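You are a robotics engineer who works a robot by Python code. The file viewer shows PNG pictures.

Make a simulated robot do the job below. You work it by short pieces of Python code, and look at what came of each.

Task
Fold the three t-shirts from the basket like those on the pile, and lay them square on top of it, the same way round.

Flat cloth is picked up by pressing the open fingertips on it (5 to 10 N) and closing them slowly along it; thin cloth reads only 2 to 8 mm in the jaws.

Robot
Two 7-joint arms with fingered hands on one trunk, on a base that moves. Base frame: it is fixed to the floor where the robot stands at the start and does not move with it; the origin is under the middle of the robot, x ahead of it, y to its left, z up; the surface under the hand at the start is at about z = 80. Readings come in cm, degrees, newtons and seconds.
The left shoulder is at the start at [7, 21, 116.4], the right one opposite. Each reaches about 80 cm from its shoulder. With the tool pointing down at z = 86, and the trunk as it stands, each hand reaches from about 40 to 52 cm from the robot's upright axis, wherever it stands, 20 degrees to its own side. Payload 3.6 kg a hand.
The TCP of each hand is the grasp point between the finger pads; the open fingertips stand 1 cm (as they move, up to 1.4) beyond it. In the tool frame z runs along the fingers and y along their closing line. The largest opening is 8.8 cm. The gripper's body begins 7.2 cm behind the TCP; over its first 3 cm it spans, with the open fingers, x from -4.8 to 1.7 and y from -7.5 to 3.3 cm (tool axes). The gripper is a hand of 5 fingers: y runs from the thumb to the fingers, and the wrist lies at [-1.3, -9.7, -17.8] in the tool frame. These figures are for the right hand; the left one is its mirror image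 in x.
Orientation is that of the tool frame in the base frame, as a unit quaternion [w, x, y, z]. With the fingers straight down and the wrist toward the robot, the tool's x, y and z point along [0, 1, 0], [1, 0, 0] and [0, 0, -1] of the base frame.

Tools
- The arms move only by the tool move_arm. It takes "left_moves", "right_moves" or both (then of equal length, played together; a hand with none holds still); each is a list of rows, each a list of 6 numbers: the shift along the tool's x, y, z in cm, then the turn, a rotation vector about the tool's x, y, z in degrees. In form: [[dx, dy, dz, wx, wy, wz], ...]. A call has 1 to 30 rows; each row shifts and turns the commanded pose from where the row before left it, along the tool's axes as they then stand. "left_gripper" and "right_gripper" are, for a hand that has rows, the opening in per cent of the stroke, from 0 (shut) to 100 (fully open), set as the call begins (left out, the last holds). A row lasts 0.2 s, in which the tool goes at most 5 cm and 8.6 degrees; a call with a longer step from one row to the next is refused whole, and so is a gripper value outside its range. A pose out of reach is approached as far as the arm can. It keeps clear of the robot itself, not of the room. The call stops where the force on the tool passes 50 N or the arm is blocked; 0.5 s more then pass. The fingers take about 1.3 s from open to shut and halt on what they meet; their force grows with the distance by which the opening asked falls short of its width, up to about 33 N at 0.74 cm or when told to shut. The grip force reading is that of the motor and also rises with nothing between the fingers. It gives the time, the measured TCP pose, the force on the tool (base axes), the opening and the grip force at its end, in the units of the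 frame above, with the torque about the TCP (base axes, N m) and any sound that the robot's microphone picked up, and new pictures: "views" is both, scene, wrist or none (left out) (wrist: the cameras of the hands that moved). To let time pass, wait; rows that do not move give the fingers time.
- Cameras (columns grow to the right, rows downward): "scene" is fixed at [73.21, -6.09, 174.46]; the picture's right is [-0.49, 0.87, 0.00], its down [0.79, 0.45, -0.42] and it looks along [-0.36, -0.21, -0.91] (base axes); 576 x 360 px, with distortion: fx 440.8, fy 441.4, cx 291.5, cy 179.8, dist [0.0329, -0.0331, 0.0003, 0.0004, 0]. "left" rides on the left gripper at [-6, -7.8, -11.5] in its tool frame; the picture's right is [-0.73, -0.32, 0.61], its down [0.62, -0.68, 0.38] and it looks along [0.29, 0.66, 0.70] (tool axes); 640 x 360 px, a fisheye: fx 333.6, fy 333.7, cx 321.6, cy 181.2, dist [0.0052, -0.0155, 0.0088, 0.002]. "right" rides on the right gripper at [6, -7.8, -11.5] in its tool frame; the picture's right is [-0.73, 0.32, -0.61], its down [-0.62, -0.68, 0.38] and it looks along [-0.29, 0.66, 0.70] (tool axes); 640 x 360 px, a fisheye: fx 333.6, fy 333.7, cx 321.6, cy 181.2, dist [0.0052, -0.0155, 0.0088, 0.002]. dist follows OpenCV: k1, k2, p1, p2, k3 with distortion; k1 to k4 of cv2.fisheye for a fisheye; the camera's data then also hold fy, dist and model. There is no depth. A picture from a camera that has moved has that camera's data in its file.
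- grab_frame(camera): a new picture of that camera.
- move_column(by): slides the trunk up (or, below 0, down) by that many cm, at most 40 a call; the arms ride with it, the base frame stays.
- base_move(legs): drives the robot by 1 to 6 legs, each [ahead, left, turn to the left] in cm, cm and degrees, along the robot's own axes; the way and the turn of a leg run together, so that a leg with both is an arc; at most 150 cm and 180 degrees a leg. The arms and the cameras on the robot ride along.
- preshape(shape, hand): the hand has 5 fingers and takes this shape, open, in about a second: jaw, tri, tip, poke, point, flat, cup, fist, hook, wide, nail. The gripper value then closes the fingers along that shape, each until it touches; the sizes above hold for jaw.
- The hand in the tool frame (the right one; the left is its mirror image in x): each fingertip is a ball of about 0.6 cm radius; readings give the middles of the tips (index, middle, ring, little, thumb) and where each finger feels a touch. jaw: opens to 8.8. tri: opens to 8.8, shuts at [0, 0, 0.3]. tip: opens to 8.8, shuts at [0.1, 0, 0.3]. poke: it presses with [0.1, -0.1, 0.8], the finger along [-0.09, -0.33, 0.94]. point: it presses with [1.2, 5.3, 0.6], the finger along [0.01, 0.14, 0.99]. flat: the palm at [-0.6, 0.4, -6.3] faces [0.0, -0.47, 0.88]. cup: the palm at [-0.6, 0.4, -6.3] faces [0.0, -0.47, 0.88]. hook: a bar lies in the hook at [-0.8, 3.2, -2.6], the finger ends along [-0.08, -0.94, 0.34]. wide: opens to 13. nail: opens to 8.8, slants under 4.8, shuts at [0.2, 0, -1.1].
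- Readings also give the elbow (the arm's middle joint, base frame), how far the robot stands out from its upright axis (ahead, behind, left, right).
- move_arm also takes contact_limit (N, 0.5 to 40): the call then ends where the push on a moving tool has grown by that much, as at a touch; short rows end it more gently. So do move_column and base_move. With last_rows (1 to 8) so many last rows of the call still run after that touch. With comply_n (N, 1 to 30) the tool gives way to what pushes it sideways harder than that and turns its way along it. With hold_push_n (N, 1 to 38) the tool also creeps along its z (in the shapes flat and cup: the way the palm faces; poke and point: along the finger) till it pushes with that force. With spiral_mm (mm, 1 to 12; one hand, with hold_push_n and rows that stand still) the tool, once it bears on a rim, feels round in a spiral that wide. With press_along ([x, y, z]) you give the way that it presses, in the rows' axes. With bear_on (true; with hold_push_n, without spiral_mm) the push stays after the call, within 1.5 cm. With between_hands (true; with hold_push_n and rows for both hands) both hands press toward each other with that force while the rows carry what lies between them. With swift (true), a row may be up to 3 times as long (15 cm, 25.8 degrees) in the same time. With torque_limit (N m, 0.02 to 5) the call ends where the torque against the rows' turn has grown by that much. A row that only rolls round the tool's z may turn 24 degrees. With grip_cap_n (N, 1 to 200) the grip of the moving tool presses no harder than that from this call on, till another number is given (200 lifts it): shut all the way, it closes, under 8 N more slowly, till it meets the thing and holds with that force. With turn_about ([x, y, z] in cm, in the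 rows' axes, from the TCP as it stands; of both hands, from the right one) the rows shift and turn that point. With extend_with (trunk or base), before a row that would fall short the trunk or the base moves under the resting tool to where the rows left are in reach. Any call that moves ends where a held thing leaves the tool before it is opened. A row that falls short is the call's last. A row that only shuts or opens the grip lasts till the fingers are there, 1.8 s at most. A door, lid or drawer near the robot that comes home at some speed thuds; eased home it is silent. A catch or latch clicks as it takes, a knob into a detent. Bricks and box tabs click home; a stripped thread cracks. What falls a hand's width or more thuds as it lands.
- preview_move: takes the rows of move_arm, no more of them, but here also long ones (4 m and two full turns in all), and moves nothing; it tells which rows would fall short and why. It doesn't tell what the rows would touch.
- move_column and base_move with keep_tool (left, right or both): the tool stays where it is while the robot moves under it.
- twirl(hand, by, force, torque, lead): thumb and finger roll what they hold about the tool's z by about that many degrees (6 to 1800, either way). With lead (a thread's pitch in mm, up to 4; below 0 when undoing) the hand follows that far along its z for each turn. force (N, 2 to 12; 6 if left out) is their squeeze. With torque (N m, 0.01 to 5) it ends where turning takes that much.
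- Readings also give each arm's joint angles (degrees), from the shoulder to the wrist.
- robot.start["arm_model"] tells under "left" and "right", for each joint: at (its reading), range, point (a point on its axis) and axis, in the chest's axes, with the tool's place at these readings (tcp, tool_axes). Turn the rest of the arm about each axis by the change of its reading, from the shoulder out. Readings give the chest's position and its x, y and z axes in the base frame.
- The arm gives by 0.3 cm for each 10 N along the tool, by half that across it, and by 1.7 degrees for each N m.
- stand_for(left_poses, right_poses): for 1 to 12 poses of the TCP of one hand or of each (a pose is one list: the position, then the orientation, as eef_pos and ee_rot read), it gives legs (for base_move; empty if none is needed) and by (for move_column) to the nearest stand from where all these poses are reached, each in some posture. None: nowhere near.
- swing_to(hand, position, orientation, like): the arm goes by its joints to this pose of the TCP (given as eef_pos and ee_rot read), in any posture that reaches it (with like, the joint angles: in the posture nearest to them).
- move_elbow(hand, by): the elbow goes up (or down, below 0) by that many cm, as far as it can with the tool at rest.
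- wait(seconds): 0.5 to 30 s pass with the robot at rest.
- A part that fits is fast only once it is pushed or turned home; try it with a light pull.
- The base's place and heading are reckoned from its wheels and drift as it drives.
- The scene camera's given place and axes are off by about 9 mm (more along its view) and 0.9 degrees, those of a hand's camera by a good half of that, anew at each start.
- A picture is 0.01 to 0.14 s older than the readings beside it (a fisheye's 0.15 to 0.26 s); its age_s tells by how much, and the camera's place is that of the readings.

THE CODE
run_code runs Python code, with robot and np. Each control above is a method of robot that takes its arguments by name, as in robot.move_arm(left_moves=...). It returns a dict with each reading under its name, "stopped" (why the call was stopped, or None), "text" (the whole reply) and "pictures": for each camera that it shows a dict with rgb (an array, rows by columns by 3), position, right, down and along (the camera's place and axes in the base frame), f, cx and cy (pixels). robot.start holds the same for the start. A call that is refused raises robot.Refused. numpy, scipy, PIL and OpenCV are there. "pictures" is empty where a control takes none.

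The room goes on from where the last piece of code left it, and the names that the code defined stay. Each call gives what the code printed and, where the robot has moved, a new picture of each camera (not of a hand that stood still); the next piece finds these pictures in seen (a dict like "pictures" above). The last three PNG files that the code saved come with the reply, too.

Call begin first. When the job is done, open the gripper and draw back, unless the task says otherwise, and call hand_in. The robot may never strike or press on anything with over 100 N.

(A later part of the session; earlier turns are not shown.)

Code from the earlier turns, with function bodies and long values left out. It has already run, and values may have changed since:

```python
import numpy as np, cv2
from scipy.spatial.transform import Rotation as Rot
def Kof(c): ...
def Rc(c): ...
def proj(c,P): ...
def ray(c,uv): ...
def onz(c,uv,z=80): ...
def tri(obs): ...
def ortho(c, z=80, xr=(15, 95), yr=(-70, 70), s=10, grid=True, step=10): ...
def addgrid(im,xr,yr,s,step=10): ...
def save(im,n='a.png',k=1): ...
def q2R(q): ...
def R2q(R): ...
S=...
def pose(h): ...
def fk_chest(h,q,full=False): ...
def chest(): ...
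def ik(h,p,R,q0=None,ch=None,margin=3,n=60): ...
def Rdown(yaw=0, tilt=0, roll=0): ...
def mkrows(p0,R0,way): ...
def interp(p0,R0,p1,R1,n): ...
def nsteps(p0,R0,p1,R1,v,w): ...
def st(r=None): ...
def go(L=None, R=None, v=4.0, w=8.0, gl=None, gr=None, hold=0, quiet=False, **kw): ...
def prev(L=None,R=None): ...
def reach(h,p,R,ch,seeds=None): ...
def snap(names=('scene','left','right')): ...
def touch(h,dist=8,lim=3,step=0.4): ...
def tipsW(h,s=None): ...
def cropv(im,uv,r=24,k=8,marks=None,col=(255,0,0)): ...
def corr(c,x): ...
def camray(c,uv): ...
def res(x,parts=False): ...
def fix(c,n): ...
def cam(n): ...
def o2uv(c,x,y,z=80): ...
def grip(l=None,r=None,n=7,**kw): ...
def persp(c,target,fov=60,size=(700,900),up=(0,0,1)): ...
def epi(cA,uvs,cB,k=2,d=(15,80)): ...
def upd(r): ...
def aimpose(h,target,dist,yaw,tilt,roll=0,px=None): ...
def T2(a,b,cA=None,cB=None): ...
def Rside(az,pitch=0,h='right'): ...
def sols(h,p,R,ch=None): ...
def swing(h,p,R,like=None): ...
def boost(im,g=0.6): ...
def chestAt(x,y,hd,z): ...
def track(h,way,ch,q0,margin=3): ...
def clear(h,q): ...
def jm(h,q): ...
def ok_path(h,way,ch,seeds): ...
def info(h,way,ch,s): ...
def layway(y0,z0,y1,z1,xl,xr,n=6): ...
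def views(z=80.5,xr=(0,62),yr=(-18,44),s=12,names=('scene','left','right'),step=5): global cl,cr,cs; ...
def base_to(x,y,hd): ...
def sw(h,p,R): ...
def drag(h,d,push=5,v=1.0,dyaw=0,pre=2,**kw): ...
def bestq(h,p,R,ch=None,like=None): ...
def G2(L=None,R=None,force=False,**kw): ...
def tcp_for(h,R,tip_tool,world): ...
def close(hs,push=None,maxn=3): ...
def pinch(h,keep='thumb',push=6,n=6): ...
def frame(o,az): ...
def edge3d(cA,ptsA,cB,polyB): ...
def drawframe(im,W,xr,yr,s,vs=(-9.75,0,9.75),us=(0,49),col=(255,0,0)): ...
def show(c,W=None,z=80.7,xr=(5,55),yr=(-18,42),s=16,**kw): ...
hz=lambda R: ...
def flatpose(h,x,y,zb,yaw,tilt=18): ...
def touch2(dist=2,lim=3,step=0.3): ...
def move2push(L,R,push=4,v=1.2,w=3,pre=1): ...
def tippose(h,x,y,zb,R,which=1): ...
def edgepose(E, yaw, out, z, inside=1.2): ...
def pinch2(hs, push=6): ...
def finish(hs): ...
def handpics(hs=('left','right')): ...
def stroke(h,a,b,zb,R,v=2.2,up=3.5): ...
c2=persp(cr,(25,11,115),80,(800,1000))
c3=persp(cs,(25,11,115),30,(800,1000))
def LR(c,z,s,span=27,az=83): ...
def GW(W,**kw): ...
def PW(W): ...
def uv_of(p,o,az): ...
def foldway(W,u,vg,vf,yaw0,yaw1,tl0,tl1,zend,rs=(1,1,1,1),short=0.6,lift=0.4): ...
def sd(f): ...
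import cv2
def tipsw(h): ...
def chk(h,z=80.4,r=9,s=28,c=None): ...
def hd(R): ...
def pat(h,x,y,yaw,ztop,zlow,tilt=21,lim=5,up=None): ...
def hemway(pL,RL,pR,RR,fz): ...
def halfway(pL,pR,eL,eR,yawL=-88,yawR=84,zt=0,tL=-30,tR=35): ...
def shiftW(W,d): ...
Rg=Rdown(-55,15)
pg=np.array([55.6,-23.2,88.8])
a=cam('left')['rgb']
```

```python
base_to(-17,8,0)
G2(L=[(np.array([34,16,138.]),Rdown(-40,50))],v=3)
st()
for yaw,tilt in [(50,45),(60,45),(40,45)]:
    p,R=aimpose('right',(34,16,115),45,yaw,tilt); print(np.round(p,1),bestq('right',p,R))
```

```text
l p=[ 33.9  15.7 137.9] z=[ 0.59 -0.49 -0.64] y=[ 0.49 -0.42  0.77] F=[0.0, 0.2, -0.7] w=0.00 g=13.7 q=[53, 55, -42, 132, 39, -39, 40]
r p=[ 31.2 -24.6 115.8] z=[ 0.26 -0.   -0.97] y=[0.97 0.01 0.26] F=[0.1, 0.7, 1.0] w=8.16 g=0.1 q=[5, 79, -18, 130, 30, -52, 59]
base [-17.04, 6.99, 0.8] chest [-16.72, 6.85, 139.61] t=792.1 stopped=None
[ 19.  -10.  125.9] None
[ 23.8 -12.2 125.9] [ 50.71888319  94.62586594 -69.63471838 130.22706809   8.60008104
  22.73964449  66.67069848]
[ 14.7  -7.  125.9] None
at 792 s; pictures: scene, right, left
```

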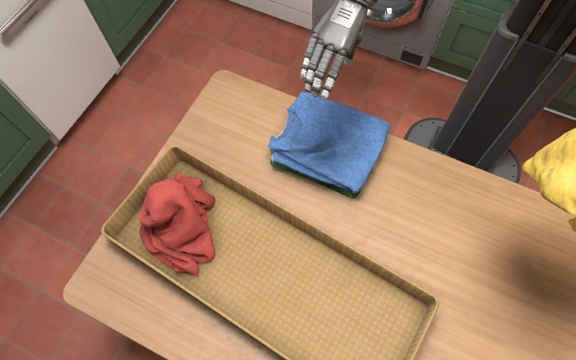

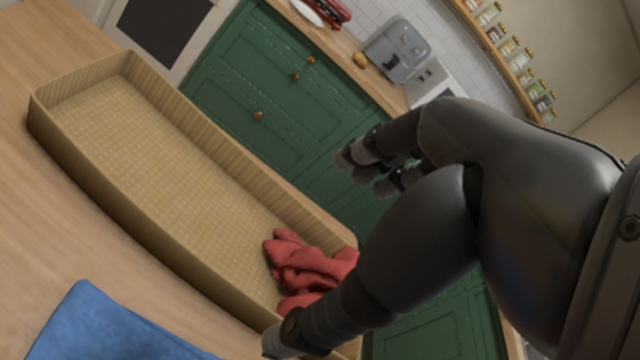

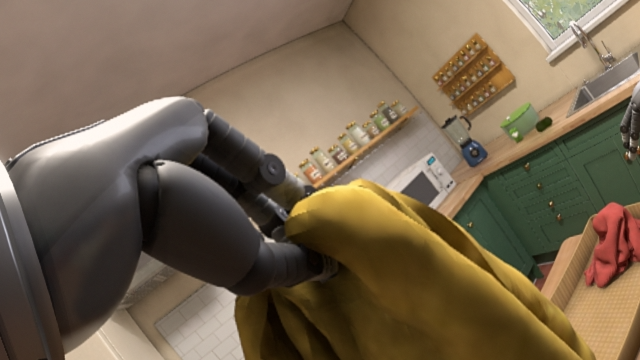

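```python
p,R=aimpose('right',(34,16,117),46,70,45)
print(p,bestq('right',p,R))
sw('right',p,R)
def hangview(tgt=(34,16,116),fov=75,size=(700,1000),name='a.png',g=0.8):
    global c2
    c2=persp(cam('right'),tgt,fov=fov,size=size); save(boost(c2['rgb'],g),name); return c2
hangview(fov=60)
st()
```

```text
[ 28.50320061 -14.47890925 128.24209628] [ 127.76325059   81.96144102 -141.76038024  111.81142504    4.42914555
   41.334849     76.19739757]
l p=[ 33.9  15.7 137.9] z=[ 0.59 -0.49 -0.65] y=[ 0.49 -0.42  0.76] F=[0.0, 0.5, -1.1] w=0.00 g=13.5 q=[53, 56, -42, 132, 38, -38, 41]
r p=[ 28.4 -14.5 128.2] z=[ 0.24  0.66 -0.71] y=[0.24 0.67 0.71] F=[-0.5, -0.7, -0.7] w=8.16 g=0.1 q=[105, 85, -117, 112, -3, 41, 82]
base [-17.04, 6.99, 0.8] chest [-16.65, 6.96, 139.79] t=798.7 stopped=None
at 799 s; pictures: scene, right, a.png
```

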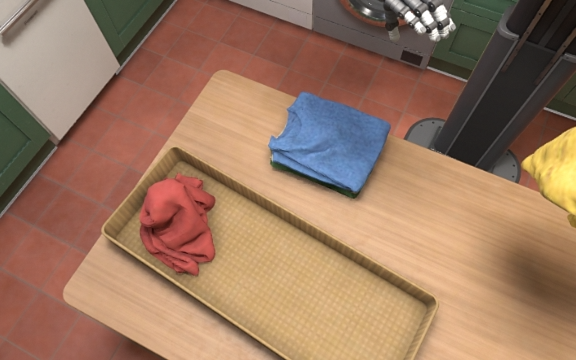

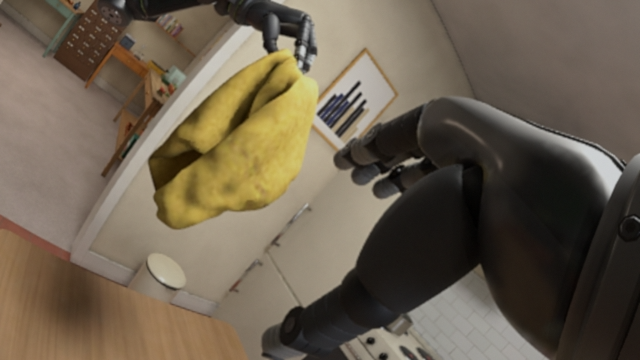

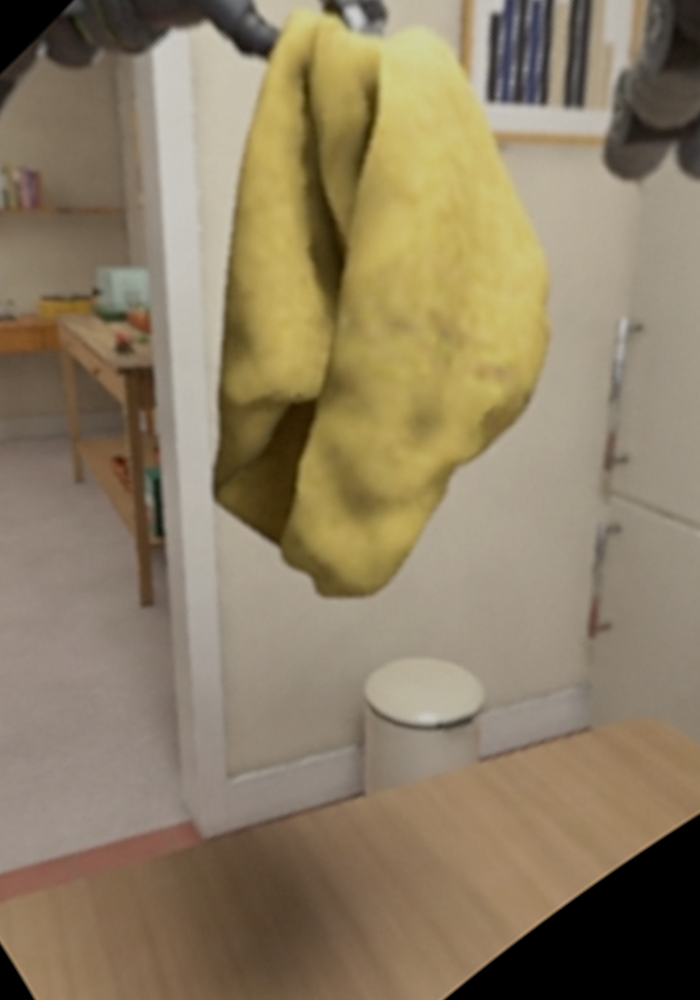

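```python
ims=[]
def hv(tgt,fov=50,size=(500,720)):
    global c2
    c2=persp(cam('right'),tgt,fov=fov,size=size); return boost(c2['rgb'],0.8)
G2(L=[(np.array([33,14,138.]),Rdown(-75,45)),(np.array([30,14,138.]),Rdown(-115,40))],w=8)
ims.append(hv((30,14,123)))
print(prev(L=[(np.array([30,14,138.]),Rdown(-135,20,35)),(np.array([28,14,138.]),Rdown(-160,-20,35)),(np.array([26,14,138.]),Rdown(-195,-52,22))]).split('fingertips')[0])
save(np.hstack(ims),'a.png'); st()
```

```text
every row is in reach
left 
l p=[ 30.1  13.8 138.1] z=[-0.27 -0.58 -0.76] y=[-0.32 -0.69  0.64] F=[-0.6, -0.5, -0.8] w=0.00 g=13.7 q=[86, 40, -72, 80, 158, -80, -73]
r p=[ 28.4 -14.5 128.4] z=[ 0.24  0.66 -0.71] y=[0.24 0.67 0.71] F=[0.1, 0.5, -0.8] w=8.16 g=0.0 q=[106, 85, -117, 113, -3, 41, 83]
base [-17.04, 6.98, 0.8] chest [-16.64, 7.02, 139.62] t=803.9 stopped=None
at 805 s; pictures: scene, left, a.png
```

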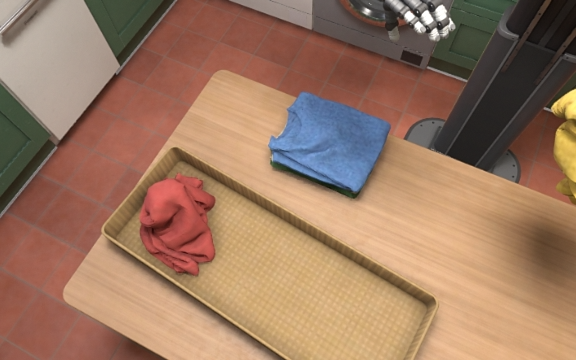

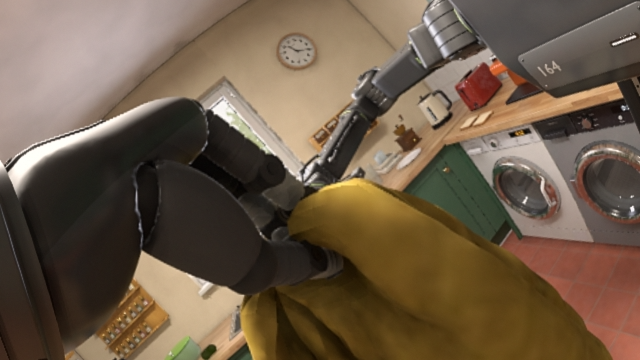

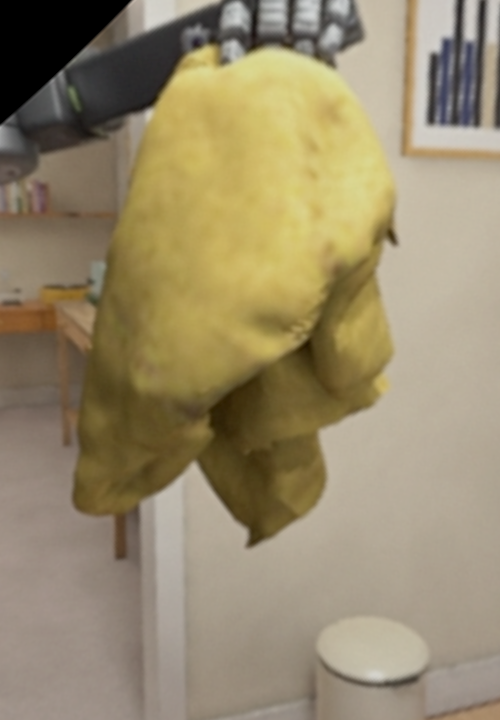

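```python
ims=[]
G2(L=[(np.array([30,14,138.]),Rdown(-135,20,35)),(np.array([28,14,138.]),Rdown(-160,-20,35))],w=8)
ims.append(hv((28,14,123)))
G2(L=[(np.array([26,14,138.]),Rdown(-195,-52,22))],w=8)
ims.append(hv((26,14,123)))
try:
    G2(L=[(np.array([26,14,138.]),Rdown(-222,-60,10))],w=8)
    ims.append(hv((26,14,123)))
except Exception as e: print(e)
save(np.hstack(ims),'a.png'); st()
```

```text
l p=[ 26.   14.1 137.9] z=[ 0.52 -0.69 -0.5 ] y=[-0.38  0.34 -0.86] F=[0.5, -0.4, -0.7] w=0.00 g=14.6 q=[124, 48, -96, 123, 114, -71, -156]
r p=[ 28.4 -14.5 128.4] z=[ 0.24  0.66 -0.71] y=[0.25 0.66 0.71] F=[-0.2, 0.5, 0.1] w=8.16 g=0.1 q=[104, 85, -115, 113, -3, 41, 83]
base [-17.04, 6.99, 0.8] chest [-16.68, 7.04, 139.56] t=816.5 stopped=None
at 817 s; pictures: scene, left, a.png
```

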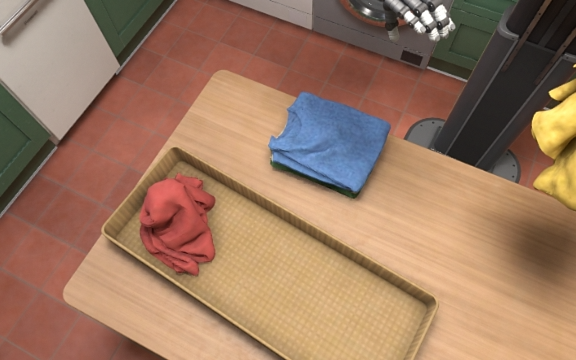

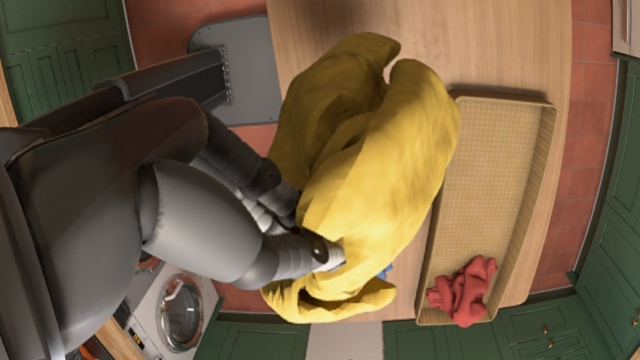

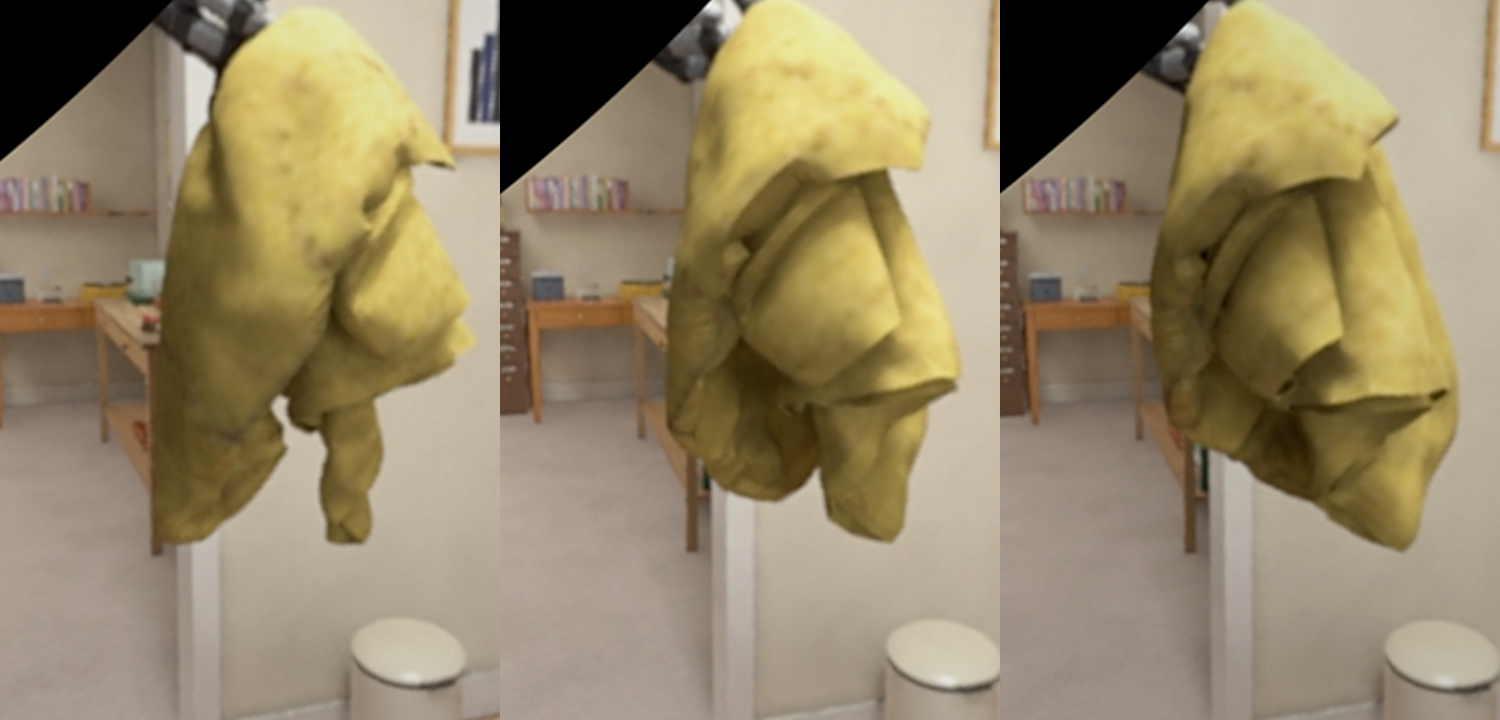

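```python
c_far=c2
p,R=aimpose('right',(31,11,126),27,75,45)
print(p)
print(prev(R=[(p,R)]).split('fingertips')[0])
G2(R=[(p,R)],gr=20)
c2=persp(cam('right'),(31,12,124),fov=70,size=(900,1100)); save(boost(c2['rgb'],0.8),'a.png'); st()
```

```text
[ 33.10752487  -2.36569802 131.64715243]
every row is in reach
right 
l p=[ 26.   14.2 137.9] z=[ 0.52 -0.7  -0.5 ] y=[-0.38  0.33 -0.86] F=[-0.8, -0.3, -0.5] w=0.00 g=14.0 q=[123, 49, -96, 123, 114, -71, -155]
r p=[ 33.2  -2.3 131.6] z=[ 0.18  0.69 -0.71] y=[0.18 0.68 0.71] F=[-0.5, -0.6, 0.1] w=1.74 g=0.0 q=[103, 63, -110, 109, 5, 30, 83]
base [-17.04, 6.99, 0.8] chest [-16.61, 7.08, 139.82] t=820.9 stopped=None
at 821 s; pictures: scene, right, a.png
```

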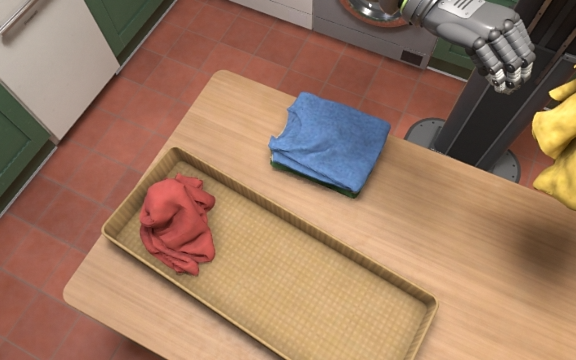

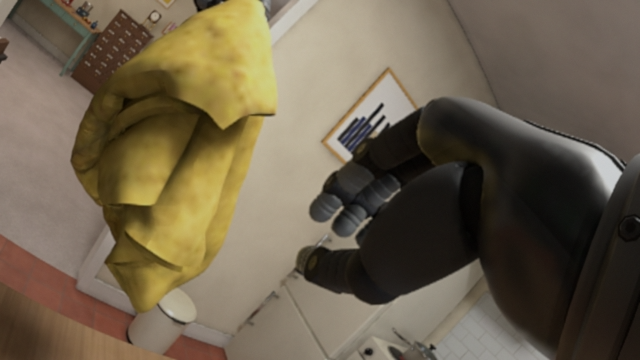

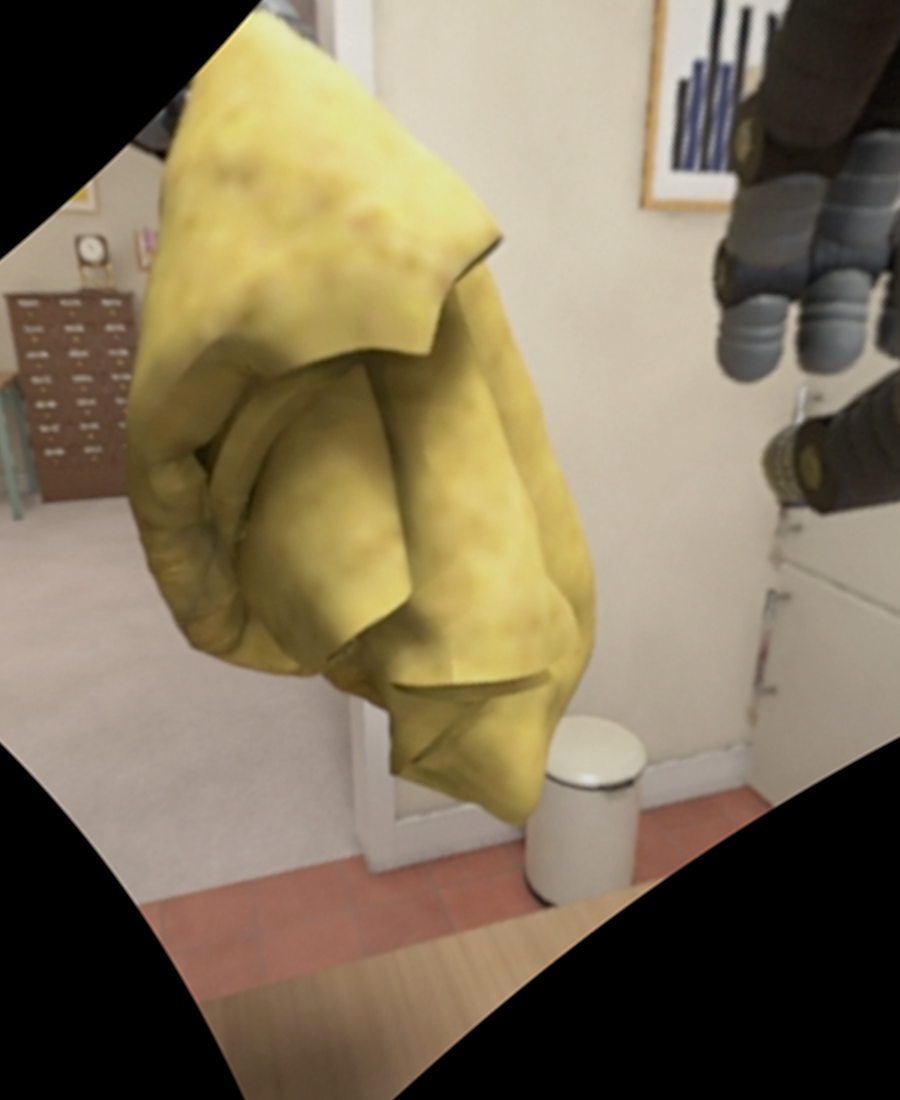

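```python
sd(T2); sd(edge3d)
for yaw,tilt,d in [(110,45,27),(100,45,27),(115,40,27),(105,55,27)]:
    p,R=aimpose('right',(30,9,129),d,yaw,tilt)
    print(yaw,tilt,np.round(p,1),prev(R=[(p,R)]).split('\n')[0][:120])
```

```text
T2 : tri + NULL cA copy to_bool to L1 pop_top c2 a build_t2 cB copy to_bool to L2 pop_top c3 b build_t2 build_l2 call1 unpack_sequence =>P, e; print + NULL np round + NULL|self P 1 call2 'd=%.1f' np linalg norm + NULL|self P G - call1 % e call3 pop_top P return_value 

edge3d : np array + NULL|self polyB float call2 =>polyB; np concatenate + NULL|self range + NULL len + NULL polyB call1 1 - call1 get_iter i swap build_l0 swap get_iter to L2 =>i; np linspace + NULL|self polyB, i binary_subscr polyB, i 1 + binary_subscr 40 call3 list_append to L1 end_for pop_top swap =>i; call1 =>dense; ray + NULL cB, dense call2 =>rb, cB; 'position' binary_subscr cA 'position' binary_subscr - =>t; build_l0 =>out; ptsA get_iter to L4 =>uv; ray + NULL cA, uv call2 0 binary_subscr =>ra; np cross + NULL|self t, ra call2 =>n, n; np linalg norm + NULL|self n call1 /= =>n; np argmin + NULL|self abs + NULL rb, n @ call1 call1 =>k; out append + NULL|self tri + NULL cA, uv build_t2 cB, dense k binary_subscr build_t2 build_l2 call1 0 binary_subscr call1 pop_top to L3 end_for pop_top np array + NULL|self out call1 return_value swap pop_top swap =>i; reraise 

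110 45 [ 39.4  -0.7 134.6] right hand would fall short: row 1 (row 1: joint 6 at its end (1 is at the shoulder); short by 0.9 cm and 4.0 degrees; n
100 45 [ 37.6  -2.2 134.6] every row is in reach
115 40 [ 40.    0.6 135.7] right hand would fall short: row 1 (row 1: joint 6 at its end (1 is at the shoulder); short by 1.6 cm and 8.0 degrees; n
105 55 [ 38.7  -2.3 132.4] every row is in reach
at 824 s; pictures: scene
```

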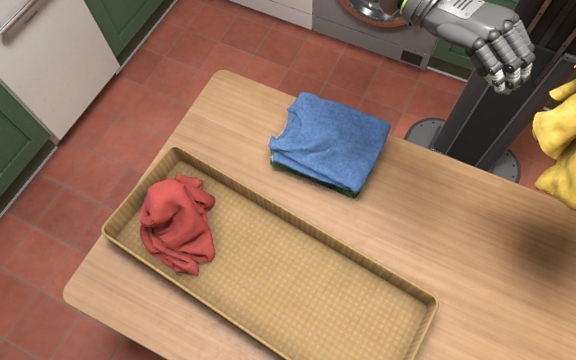

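```python
p,R=aimpose('right',(30,9,127),29,103,55)
G2(R=[(p,R)])
c3=persp(cam('right'),(30,11,125),fov=70,size=(900,1100)); save(boost(c3['rgb'],0.8),'a.png'); st()
G=pose('left')[0]
print(c2['position'],c3['position'])
```

```text
Traceback (most recent call last):
  File "code178", line 2, in <module>
    G2(R=[(p,R)])
    ~~^^^^^^^^^^^
  File "code50", line 25, in G2
    if not tx.startswith('every') and not force: raise RuntimeError('\n'.join(l for l in tx.split('\n') if 'fingertips' not in l))
                                                 ^^^^^^^^^^^^^^^^^^^^^^^^^^^^^^^^^^^^^^^^^^^^^^^^^^^^^^^^^^^^^^^^^^^^^^^^^^^^^^^^^
RuntimeError: right hand would fall short: row 1 (row 1: joint 6 at its end (1 is at the shoulder); short by 0.4 cm and 2.0 degrees; no clear posture reaches the last pose from here; it does with the base 10.0 cm ahead and 0.0 to the left; it does with the tool turned by [-15.0, -3.0, 0.0] degrees about the base axes; with extend_with the robot looks for a place from which the rows are in reach)
at 824 s; pictures: scene
```

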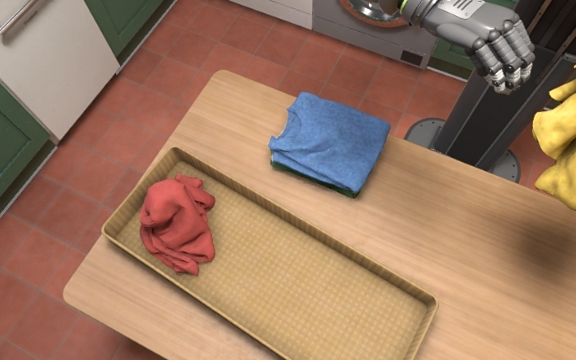

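```python
p,R=aimpose('right',(30,9,129),27,100,48)
G2(R=[(p,R)])
c3=persp(cam('right'),(30,11,125),fov=70,size=(900,1100)); save(boost(c3['rgb'],0.8),'a.png'); st()
G=pose('left')[0]
print(c2['position'],c3['position'])
```

```text
l p=[ 25.9  14.1 137.9] z=[ 0.52 -0.7  -0.5 ] y=[-0.37  0.34 -0.86] F=[0.2, -0.1, -0.9] w=0.00 g=13.4 q=[124, 49, -96, 123, 114, -71, -155]
r p=[ 37.6  -2.5 134. ] z=[-0.13  0.73 -0.67] y=[-0.12  0.66  0.74] F=[-0.4, 0.8, -0.1] w=1.88 g=0.0 q=[98, 43, -106, 70, 6, 72, 83]
base [-17.04, 6.99, 0.8] chest [-16.61, 7.08, 139.82] t=825.2 stopped=None
[ 24.26448563 -13.82401475 133.51195567] [ 34.38131574 -16.97238313 135.33542766]
at 825 s; pictures: scene, right, a.png
```

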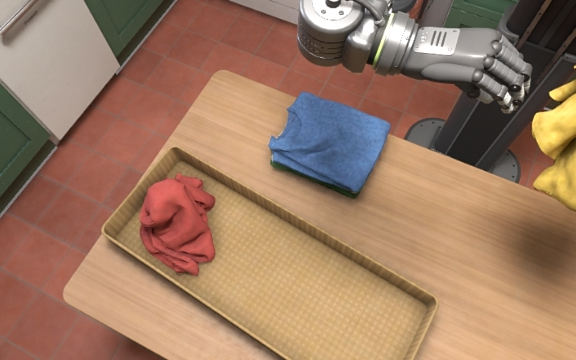

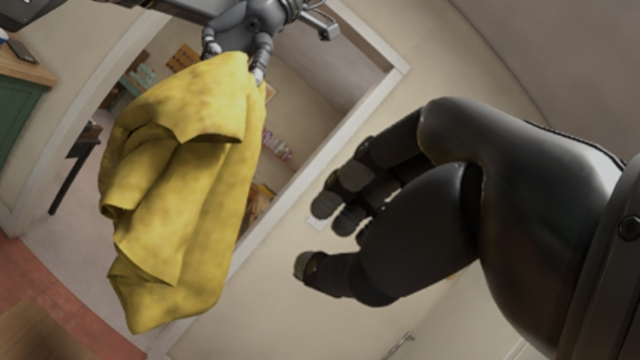

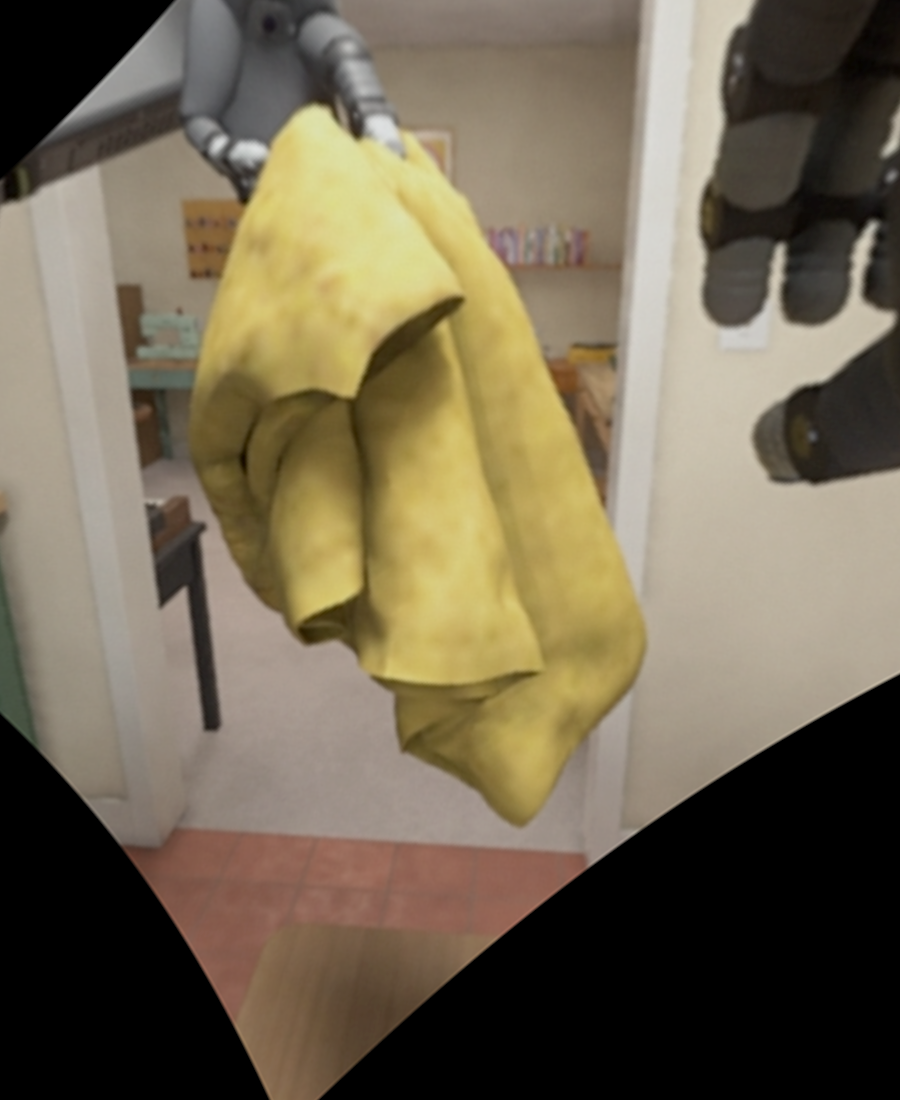

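```python
A=T2((501,239),(464,297)); B=T2((430,353),(355,398)); print(np.linalg.norm(A-B))
C=T2((410,596),(363,592)); D=T2((328,667),(300,627)); print(np.linalg.norm(C-D))
E=T2((550,672),(542,671)); F=T2((394,684),(374,678)); print(np.linalg.norm(E-F))
T2((520,822),(520,825)); T2((394,773),(403,750))
print(np.round(edge3d(c2,[(400,350),(360,350),(320,360),(280,373),(250,378)],c3,[(355,398),(320,391),(290,396),(265,404),(250,425),(245,455)]),1))
def crop(c,box,k=3): 
    x0,y0,x1,y1=box; return cv2.resize(boost(c['rgb'][y0:y1,x0:x1],0.9),None,fx=k,fy=k,interpolation=cv2.INTER_CUBIC)
save(np.hstack([crop(c2,(120,150,540,500),2),crop(c3,(130,180,550,530),2)]),'a.png')
```

```text
[ 31.1   7.  134.3] d=9.5 [array([-0.4, -2.8]), array([0.3, 2.4])]
[ 28.4   4.1 131.8] d=12.0 [array([-0.4, -2.8]), array([0.3, 2.3])]
4.678787228145668
[ 28.1   5.2 125.4] d=15.5 [array([-0.5, -4.7]), array([-0.2,  4. ])]
[ 25.9   5.3 123.8] d=16.6 [array([ -0.6, -12. ]), array([-1.4,  9.7])]
2.7922663496197493
[ 33.7   8.9 120.8] d=19.5 [array([ -0.8, -11.8]), array([-1.4, 10.9])]
[ 27.9   6.9 121.6] d=17.9 [array([0.4, 3. ]), array([ 0.2, -2.6])]
6.18141747975521
[ 33.1   9.6 113.6] d=25.7 [array([-0.1, -1.1]), array([-0.1,  1. ])]
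[ 28.3   9.5 116.8] d=21.8 [array([-0.1, -1.4]), array([-0.2,  1.2])]
[[ 28.    5.1 131.7]
 [ 27.2   6.1 131.6]
 [ 26.4   9.1 131.1]
 [ 25.1   5.4 131.2]
 [ 24.6  17.7 129.6]]
at 825 s; pictures: a.png
```

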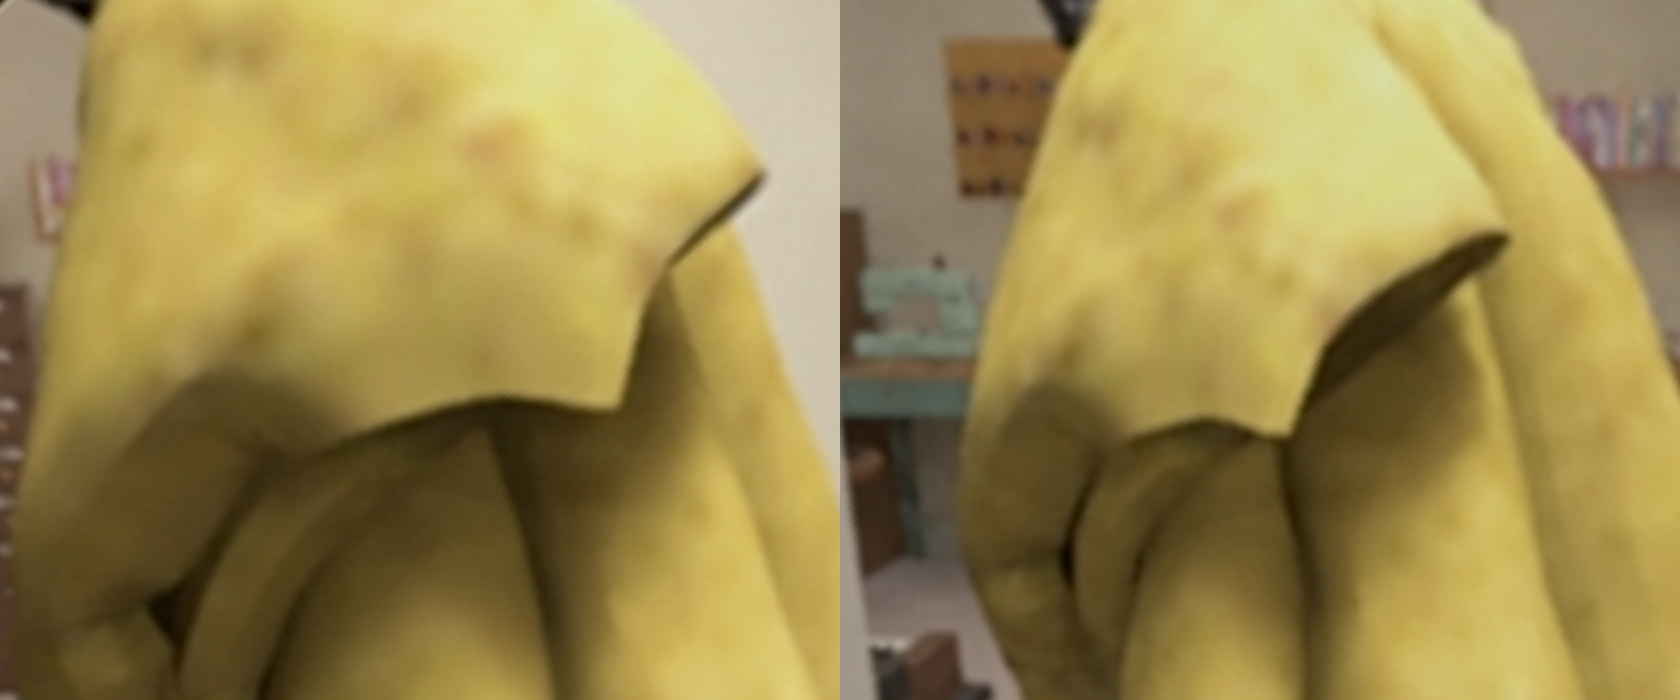

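```python
Rg=Rdown(80,92,0)
# roll about tool z so that y follows the flap normal
def rollz(R,a): return R@Rot.from_euler('z',a,degrees=True).as_matrix()
for a in (-25,25): print(a,np.round(rollz(Rg,a)[:,1],2))
Rg=rollz(Rg,-22) if rollz(Rg,-22)[0,1]<0 else rollz(Rg,22)
pg=np.array([28.3,6.2,132.5])
pre=pg-Rg[:,2]*7
print(np.round(Rg,2),pre,bestq('right',pre,Rg),bestq('right',pg,Rg))
print(prev(R=[(pre+[0,-3,0],Rg),(pre,Rg),(pg,Rg)]).split('fingertips')[0])
```

```text
-25 [-0.42  0.04  0.91]
25 [ 0.41 -0.1   0.91]
[[-0.91 -0.37  0.17]
 [ 0.17  0.03  0.98]
 [-0.37  0.93  0.03]] [ 27.08520323  -0.68945484 132.25570352] [ 56.23365765  56.30025196 -76.64298842 102.17829863  26.22545197
  66.15775342  27.49737137] [ 52.29877785  44.75495373 -69.5946453  100.19220481  20.6503899
  56.51109939  28.96970164]
every row is in reach
right
at 828 s; pictures: scene
```

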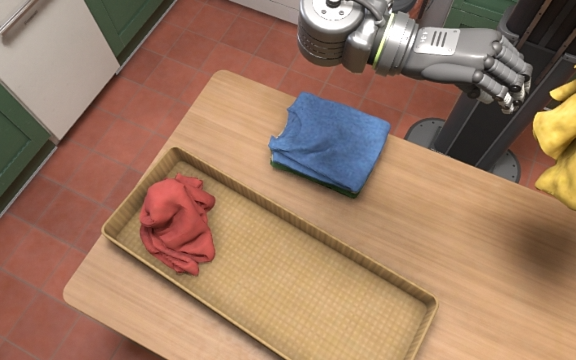

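```python
pg=np.array([27.9,6.4,132.4]); pre=pg-Rg[:,2]*7
G2(R=[(pre+[0,-3,0],Rg),(pre,Rg)],gr=45)
def mark(c,p,R,h,k=2):
    im=cv2.resize(boost(c['rgb'],0.8),None,fx=k,fy=k,interpolation=cv2.INTER_CUBIC)
    for i,t in enumerate(S[h+'_fingertips']):
        u=np.ravel(proj(c,p+R@np.array(t)))*k; cv2.circle(im,(int(u[0]),int(u[1])),8,(255,0,0) if i==4 else (0,0,255),2)
    return im
c4=cam('right'); im=mark(c4,pg,Rg,'right')
for P in (A,B): 
    u=np.ravel(proj(c4,P))*2; cv2.drawMarker(im,(int(u[0]),int(u[1])),(0,255,0),cv2.MARKER_CROSS,14,2)
save(im,'a.png'); st()
```

```text
l p=[ 25.9  14.1 137.8] z=[ 0.52 -0.7  -0.5 ] y=[-0.38  0.34 -0.86] F=[0.4, 0.6, 0.1] w=0.00 g=14.0 q=[124, 49, -96, 123, 114, -71, -155]
r p=[ 26.8  -0.5 132.1] z=[0.18 0.98 0.03] y=[-0.37  0.04  0.93] F=[-0.1, 0.0, -0.2] w=3.96 g=0.0 q=[67, 57, -90, 104, 33, 68, 21]
base [-17.04, 6.99, 0.8] chest [-16.8, 7.0, 139.65] t=830.5 stopped=None
at 831 s; pictures: scene, right, a.png
```

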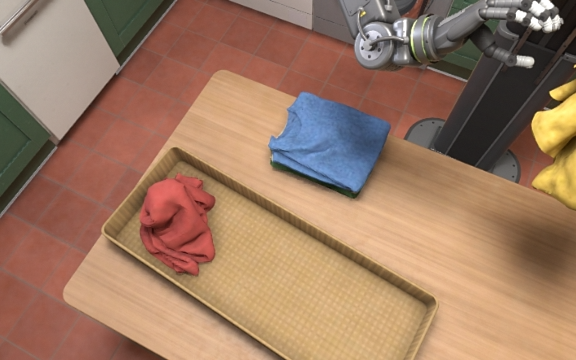

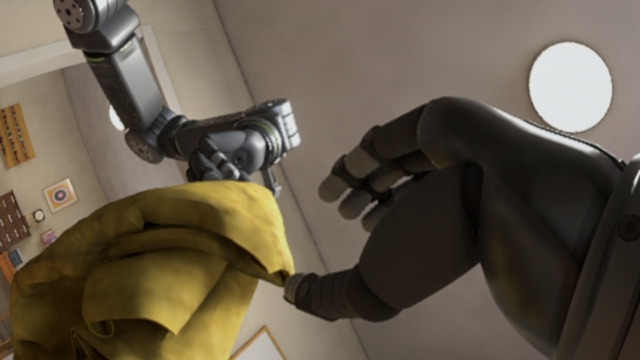

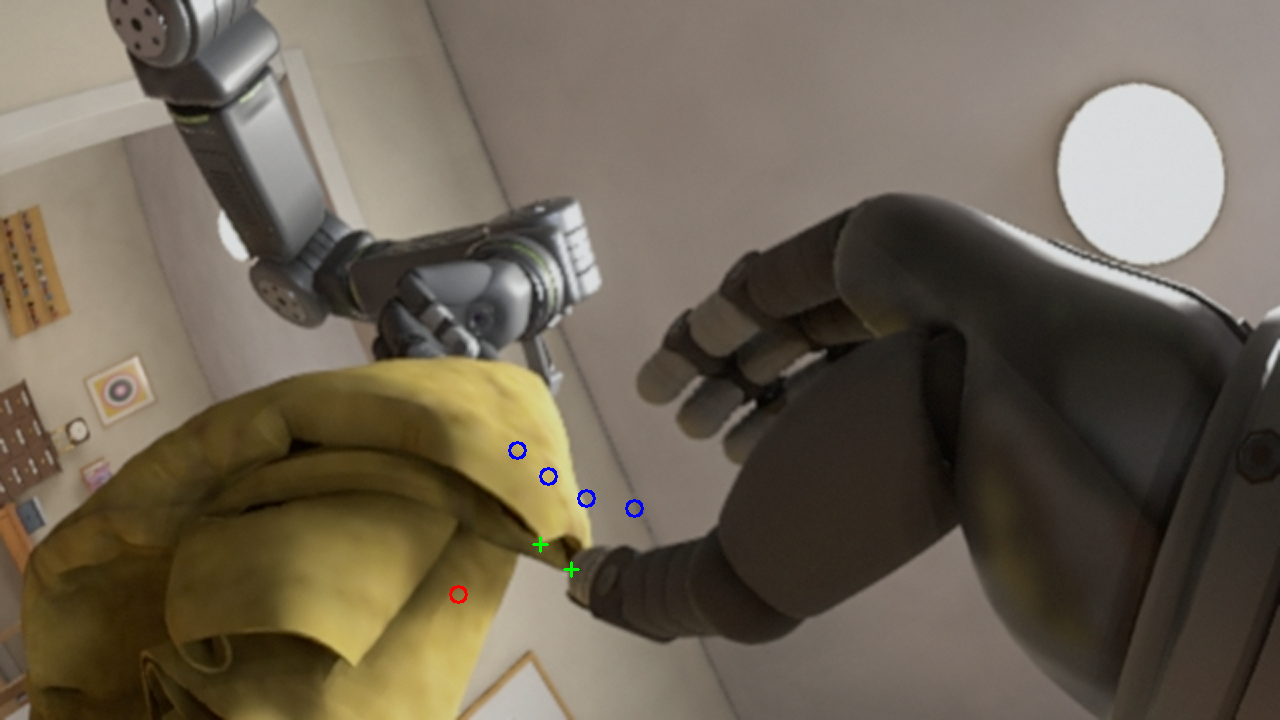

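```python
G2(R=[(pg+Rg[:,2]*0.8,Rg)],v=2)
a=cam('right')['rgb']
grip(r=0,n=8,grip_cap_n=14)
st()
save(boost(np.vstack([a,cam('right')['rgb']]),0.8),'a.png',1.5)
```

```text
l p=[ 26.   14.2 137.9] z=[ 0.52 -0.7  -0.5 ] y=[-0.38  0.34 -0.86] F=[-1.1, 0.6, -1.1] w=0.00 g=14.0 q=[124, 49, -96, 123, 114, -71, -155]
r p=[ 27.9   7.3 132.4] z=[0.18 0.98 0.04] y=[-0.38  0.03  0.93] F=[-0.6, -0.1, 0.0] w=0.01 g=13.4 q=[67, 46, -89, 102, 36, 60, 16]
base [-17.04, 6.99, 0.8] chest [-16.63, 7.17, 139.55] t=837.7 stopped=None
at 838 s; pictures: scene, right, a.png
```

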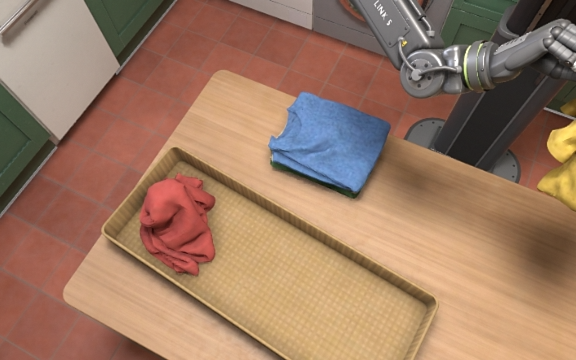

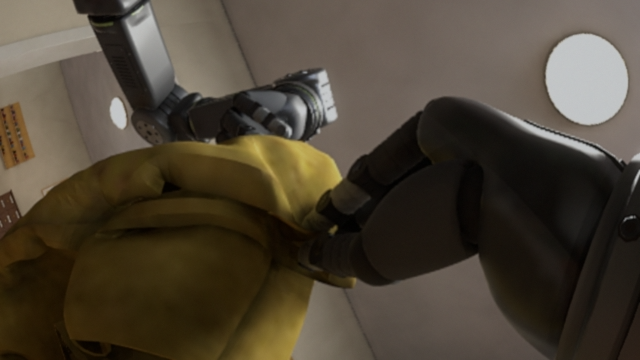

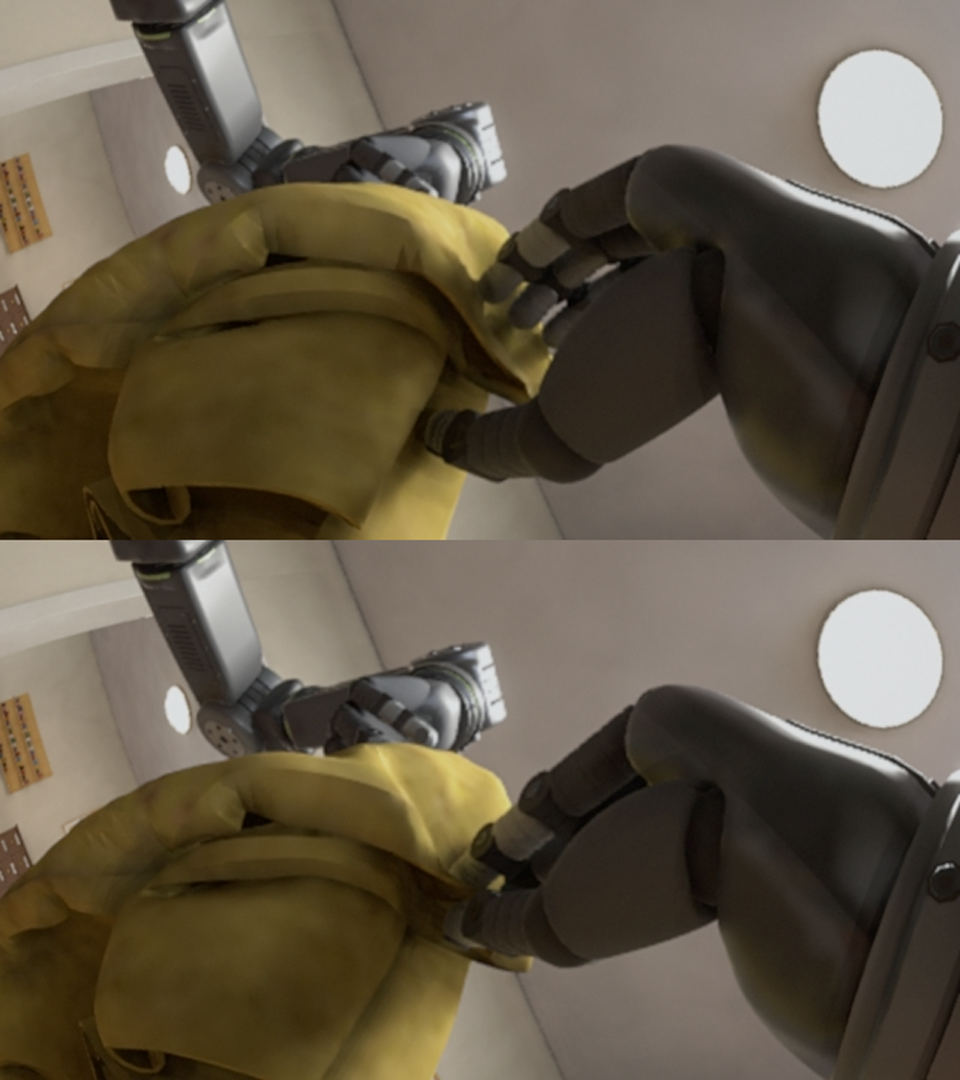

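```python
p,R=pose('right')
G2(R=[(p+[0,-4,0.5],R)],v=1.2)
st()
save(boost(np.vstack([cam('right')['rgb'],cam('left')['rgb']]),0.8),'a.png',1.5)
```

```text
l p=[ 26.   14.1 137.9] z=[ 0.52 -0.7  -0.5 ] y=[-0.38  0.34 -0.86] F=[0.4, -1.3, -0.7] w=0.00 g=14.5 q=[124, 48, -96, 123, 114, -71, -155]
r p=[ 27.9   3.1 133. ] z=[0.18 0.98 0.04] y=[-0.38  0.03  0.93] F=[-0.3, 0.6, -0.2] w=0.01 g=13.9 q=[68, 52, -89, 102, 34, 64, 20]
base [-17.04, 6.99, 0.8] chest [-16.65, 7.13, 139.55] t=839.8 stopped=None
at 840 s; pictures: scene, right, a.png
```

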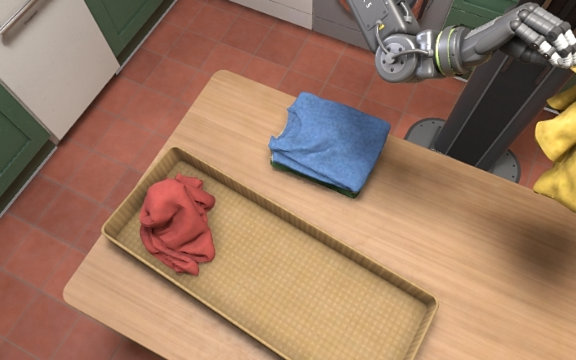

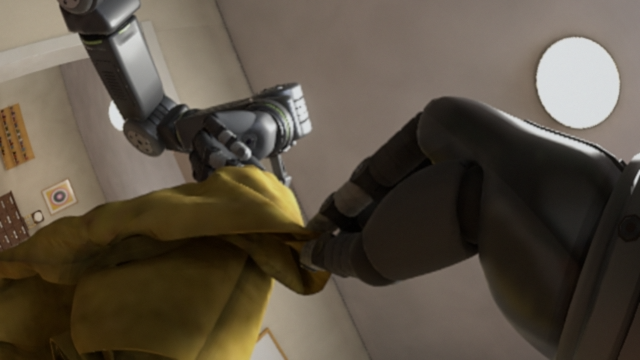

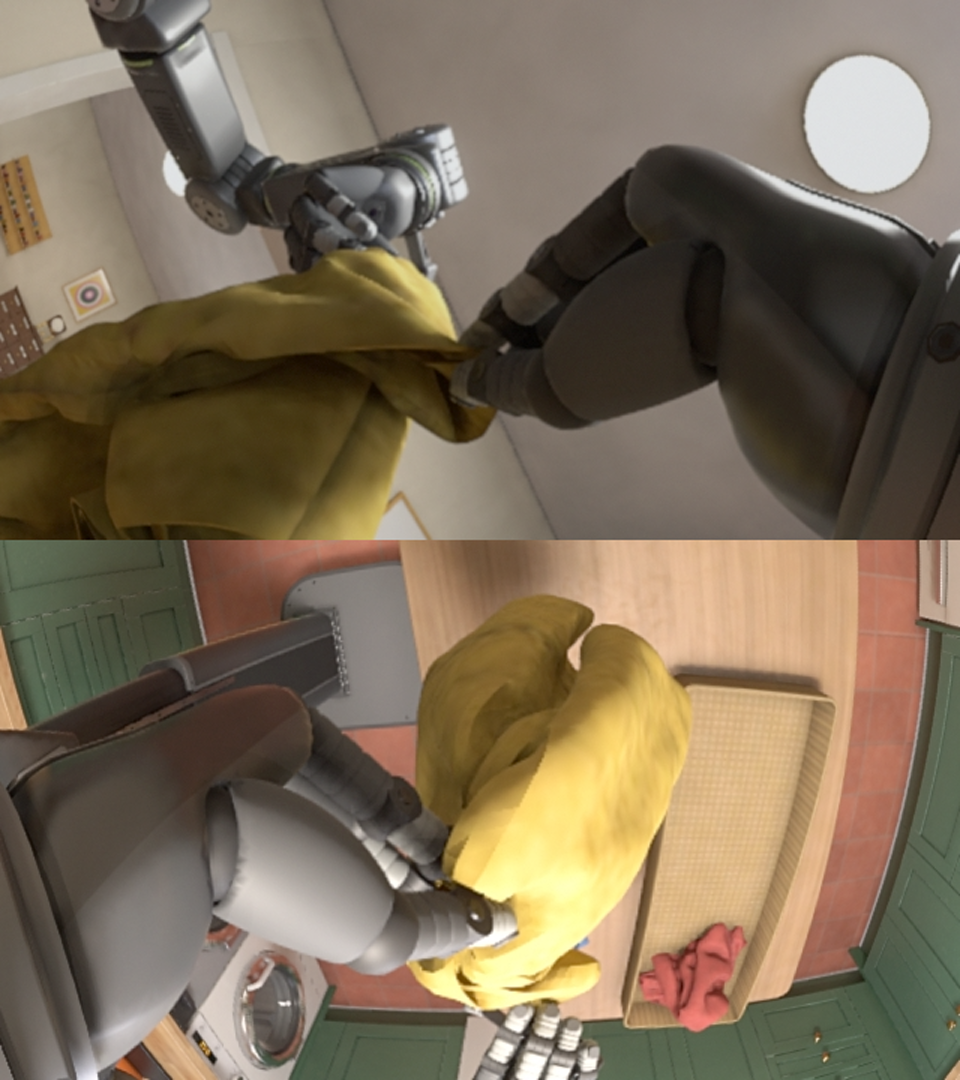

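```python
p,R=pose('right'); G2(R=[(p+[1,3,0],R)],v=2)
grip(l=60,n=5)
pl,Rl=pose('left')
G2(L=[(pl+[-1,9,3],Rl)],v=2.5)
st()
```

```text
l p=[ 25.2  23.2 140.9] z=[ 0.52 -0.7  -0.49] y=[-0.37  0.33 -0.87] F=[-0.8, -0.1, 0.9] w=5.39 g=0.0 q=[131, 63, -98, 122, 121, -80, -170]
r p=[ 28.9   6.2 133. ] z=[0.17 0.98 0.03] y=[-0.38  0.03  0.93] F=[-0.1, 0.5, -0.5] w=0.01 g=14.4 q=[67, 46, -88, 100, 35, 61, 19]
base [-17.04, 6.99, 0.8] chest [-16.62, 7.11, 139.52] t=846.9 stopped=None
at 847 s; pictures: scene, right, left
```

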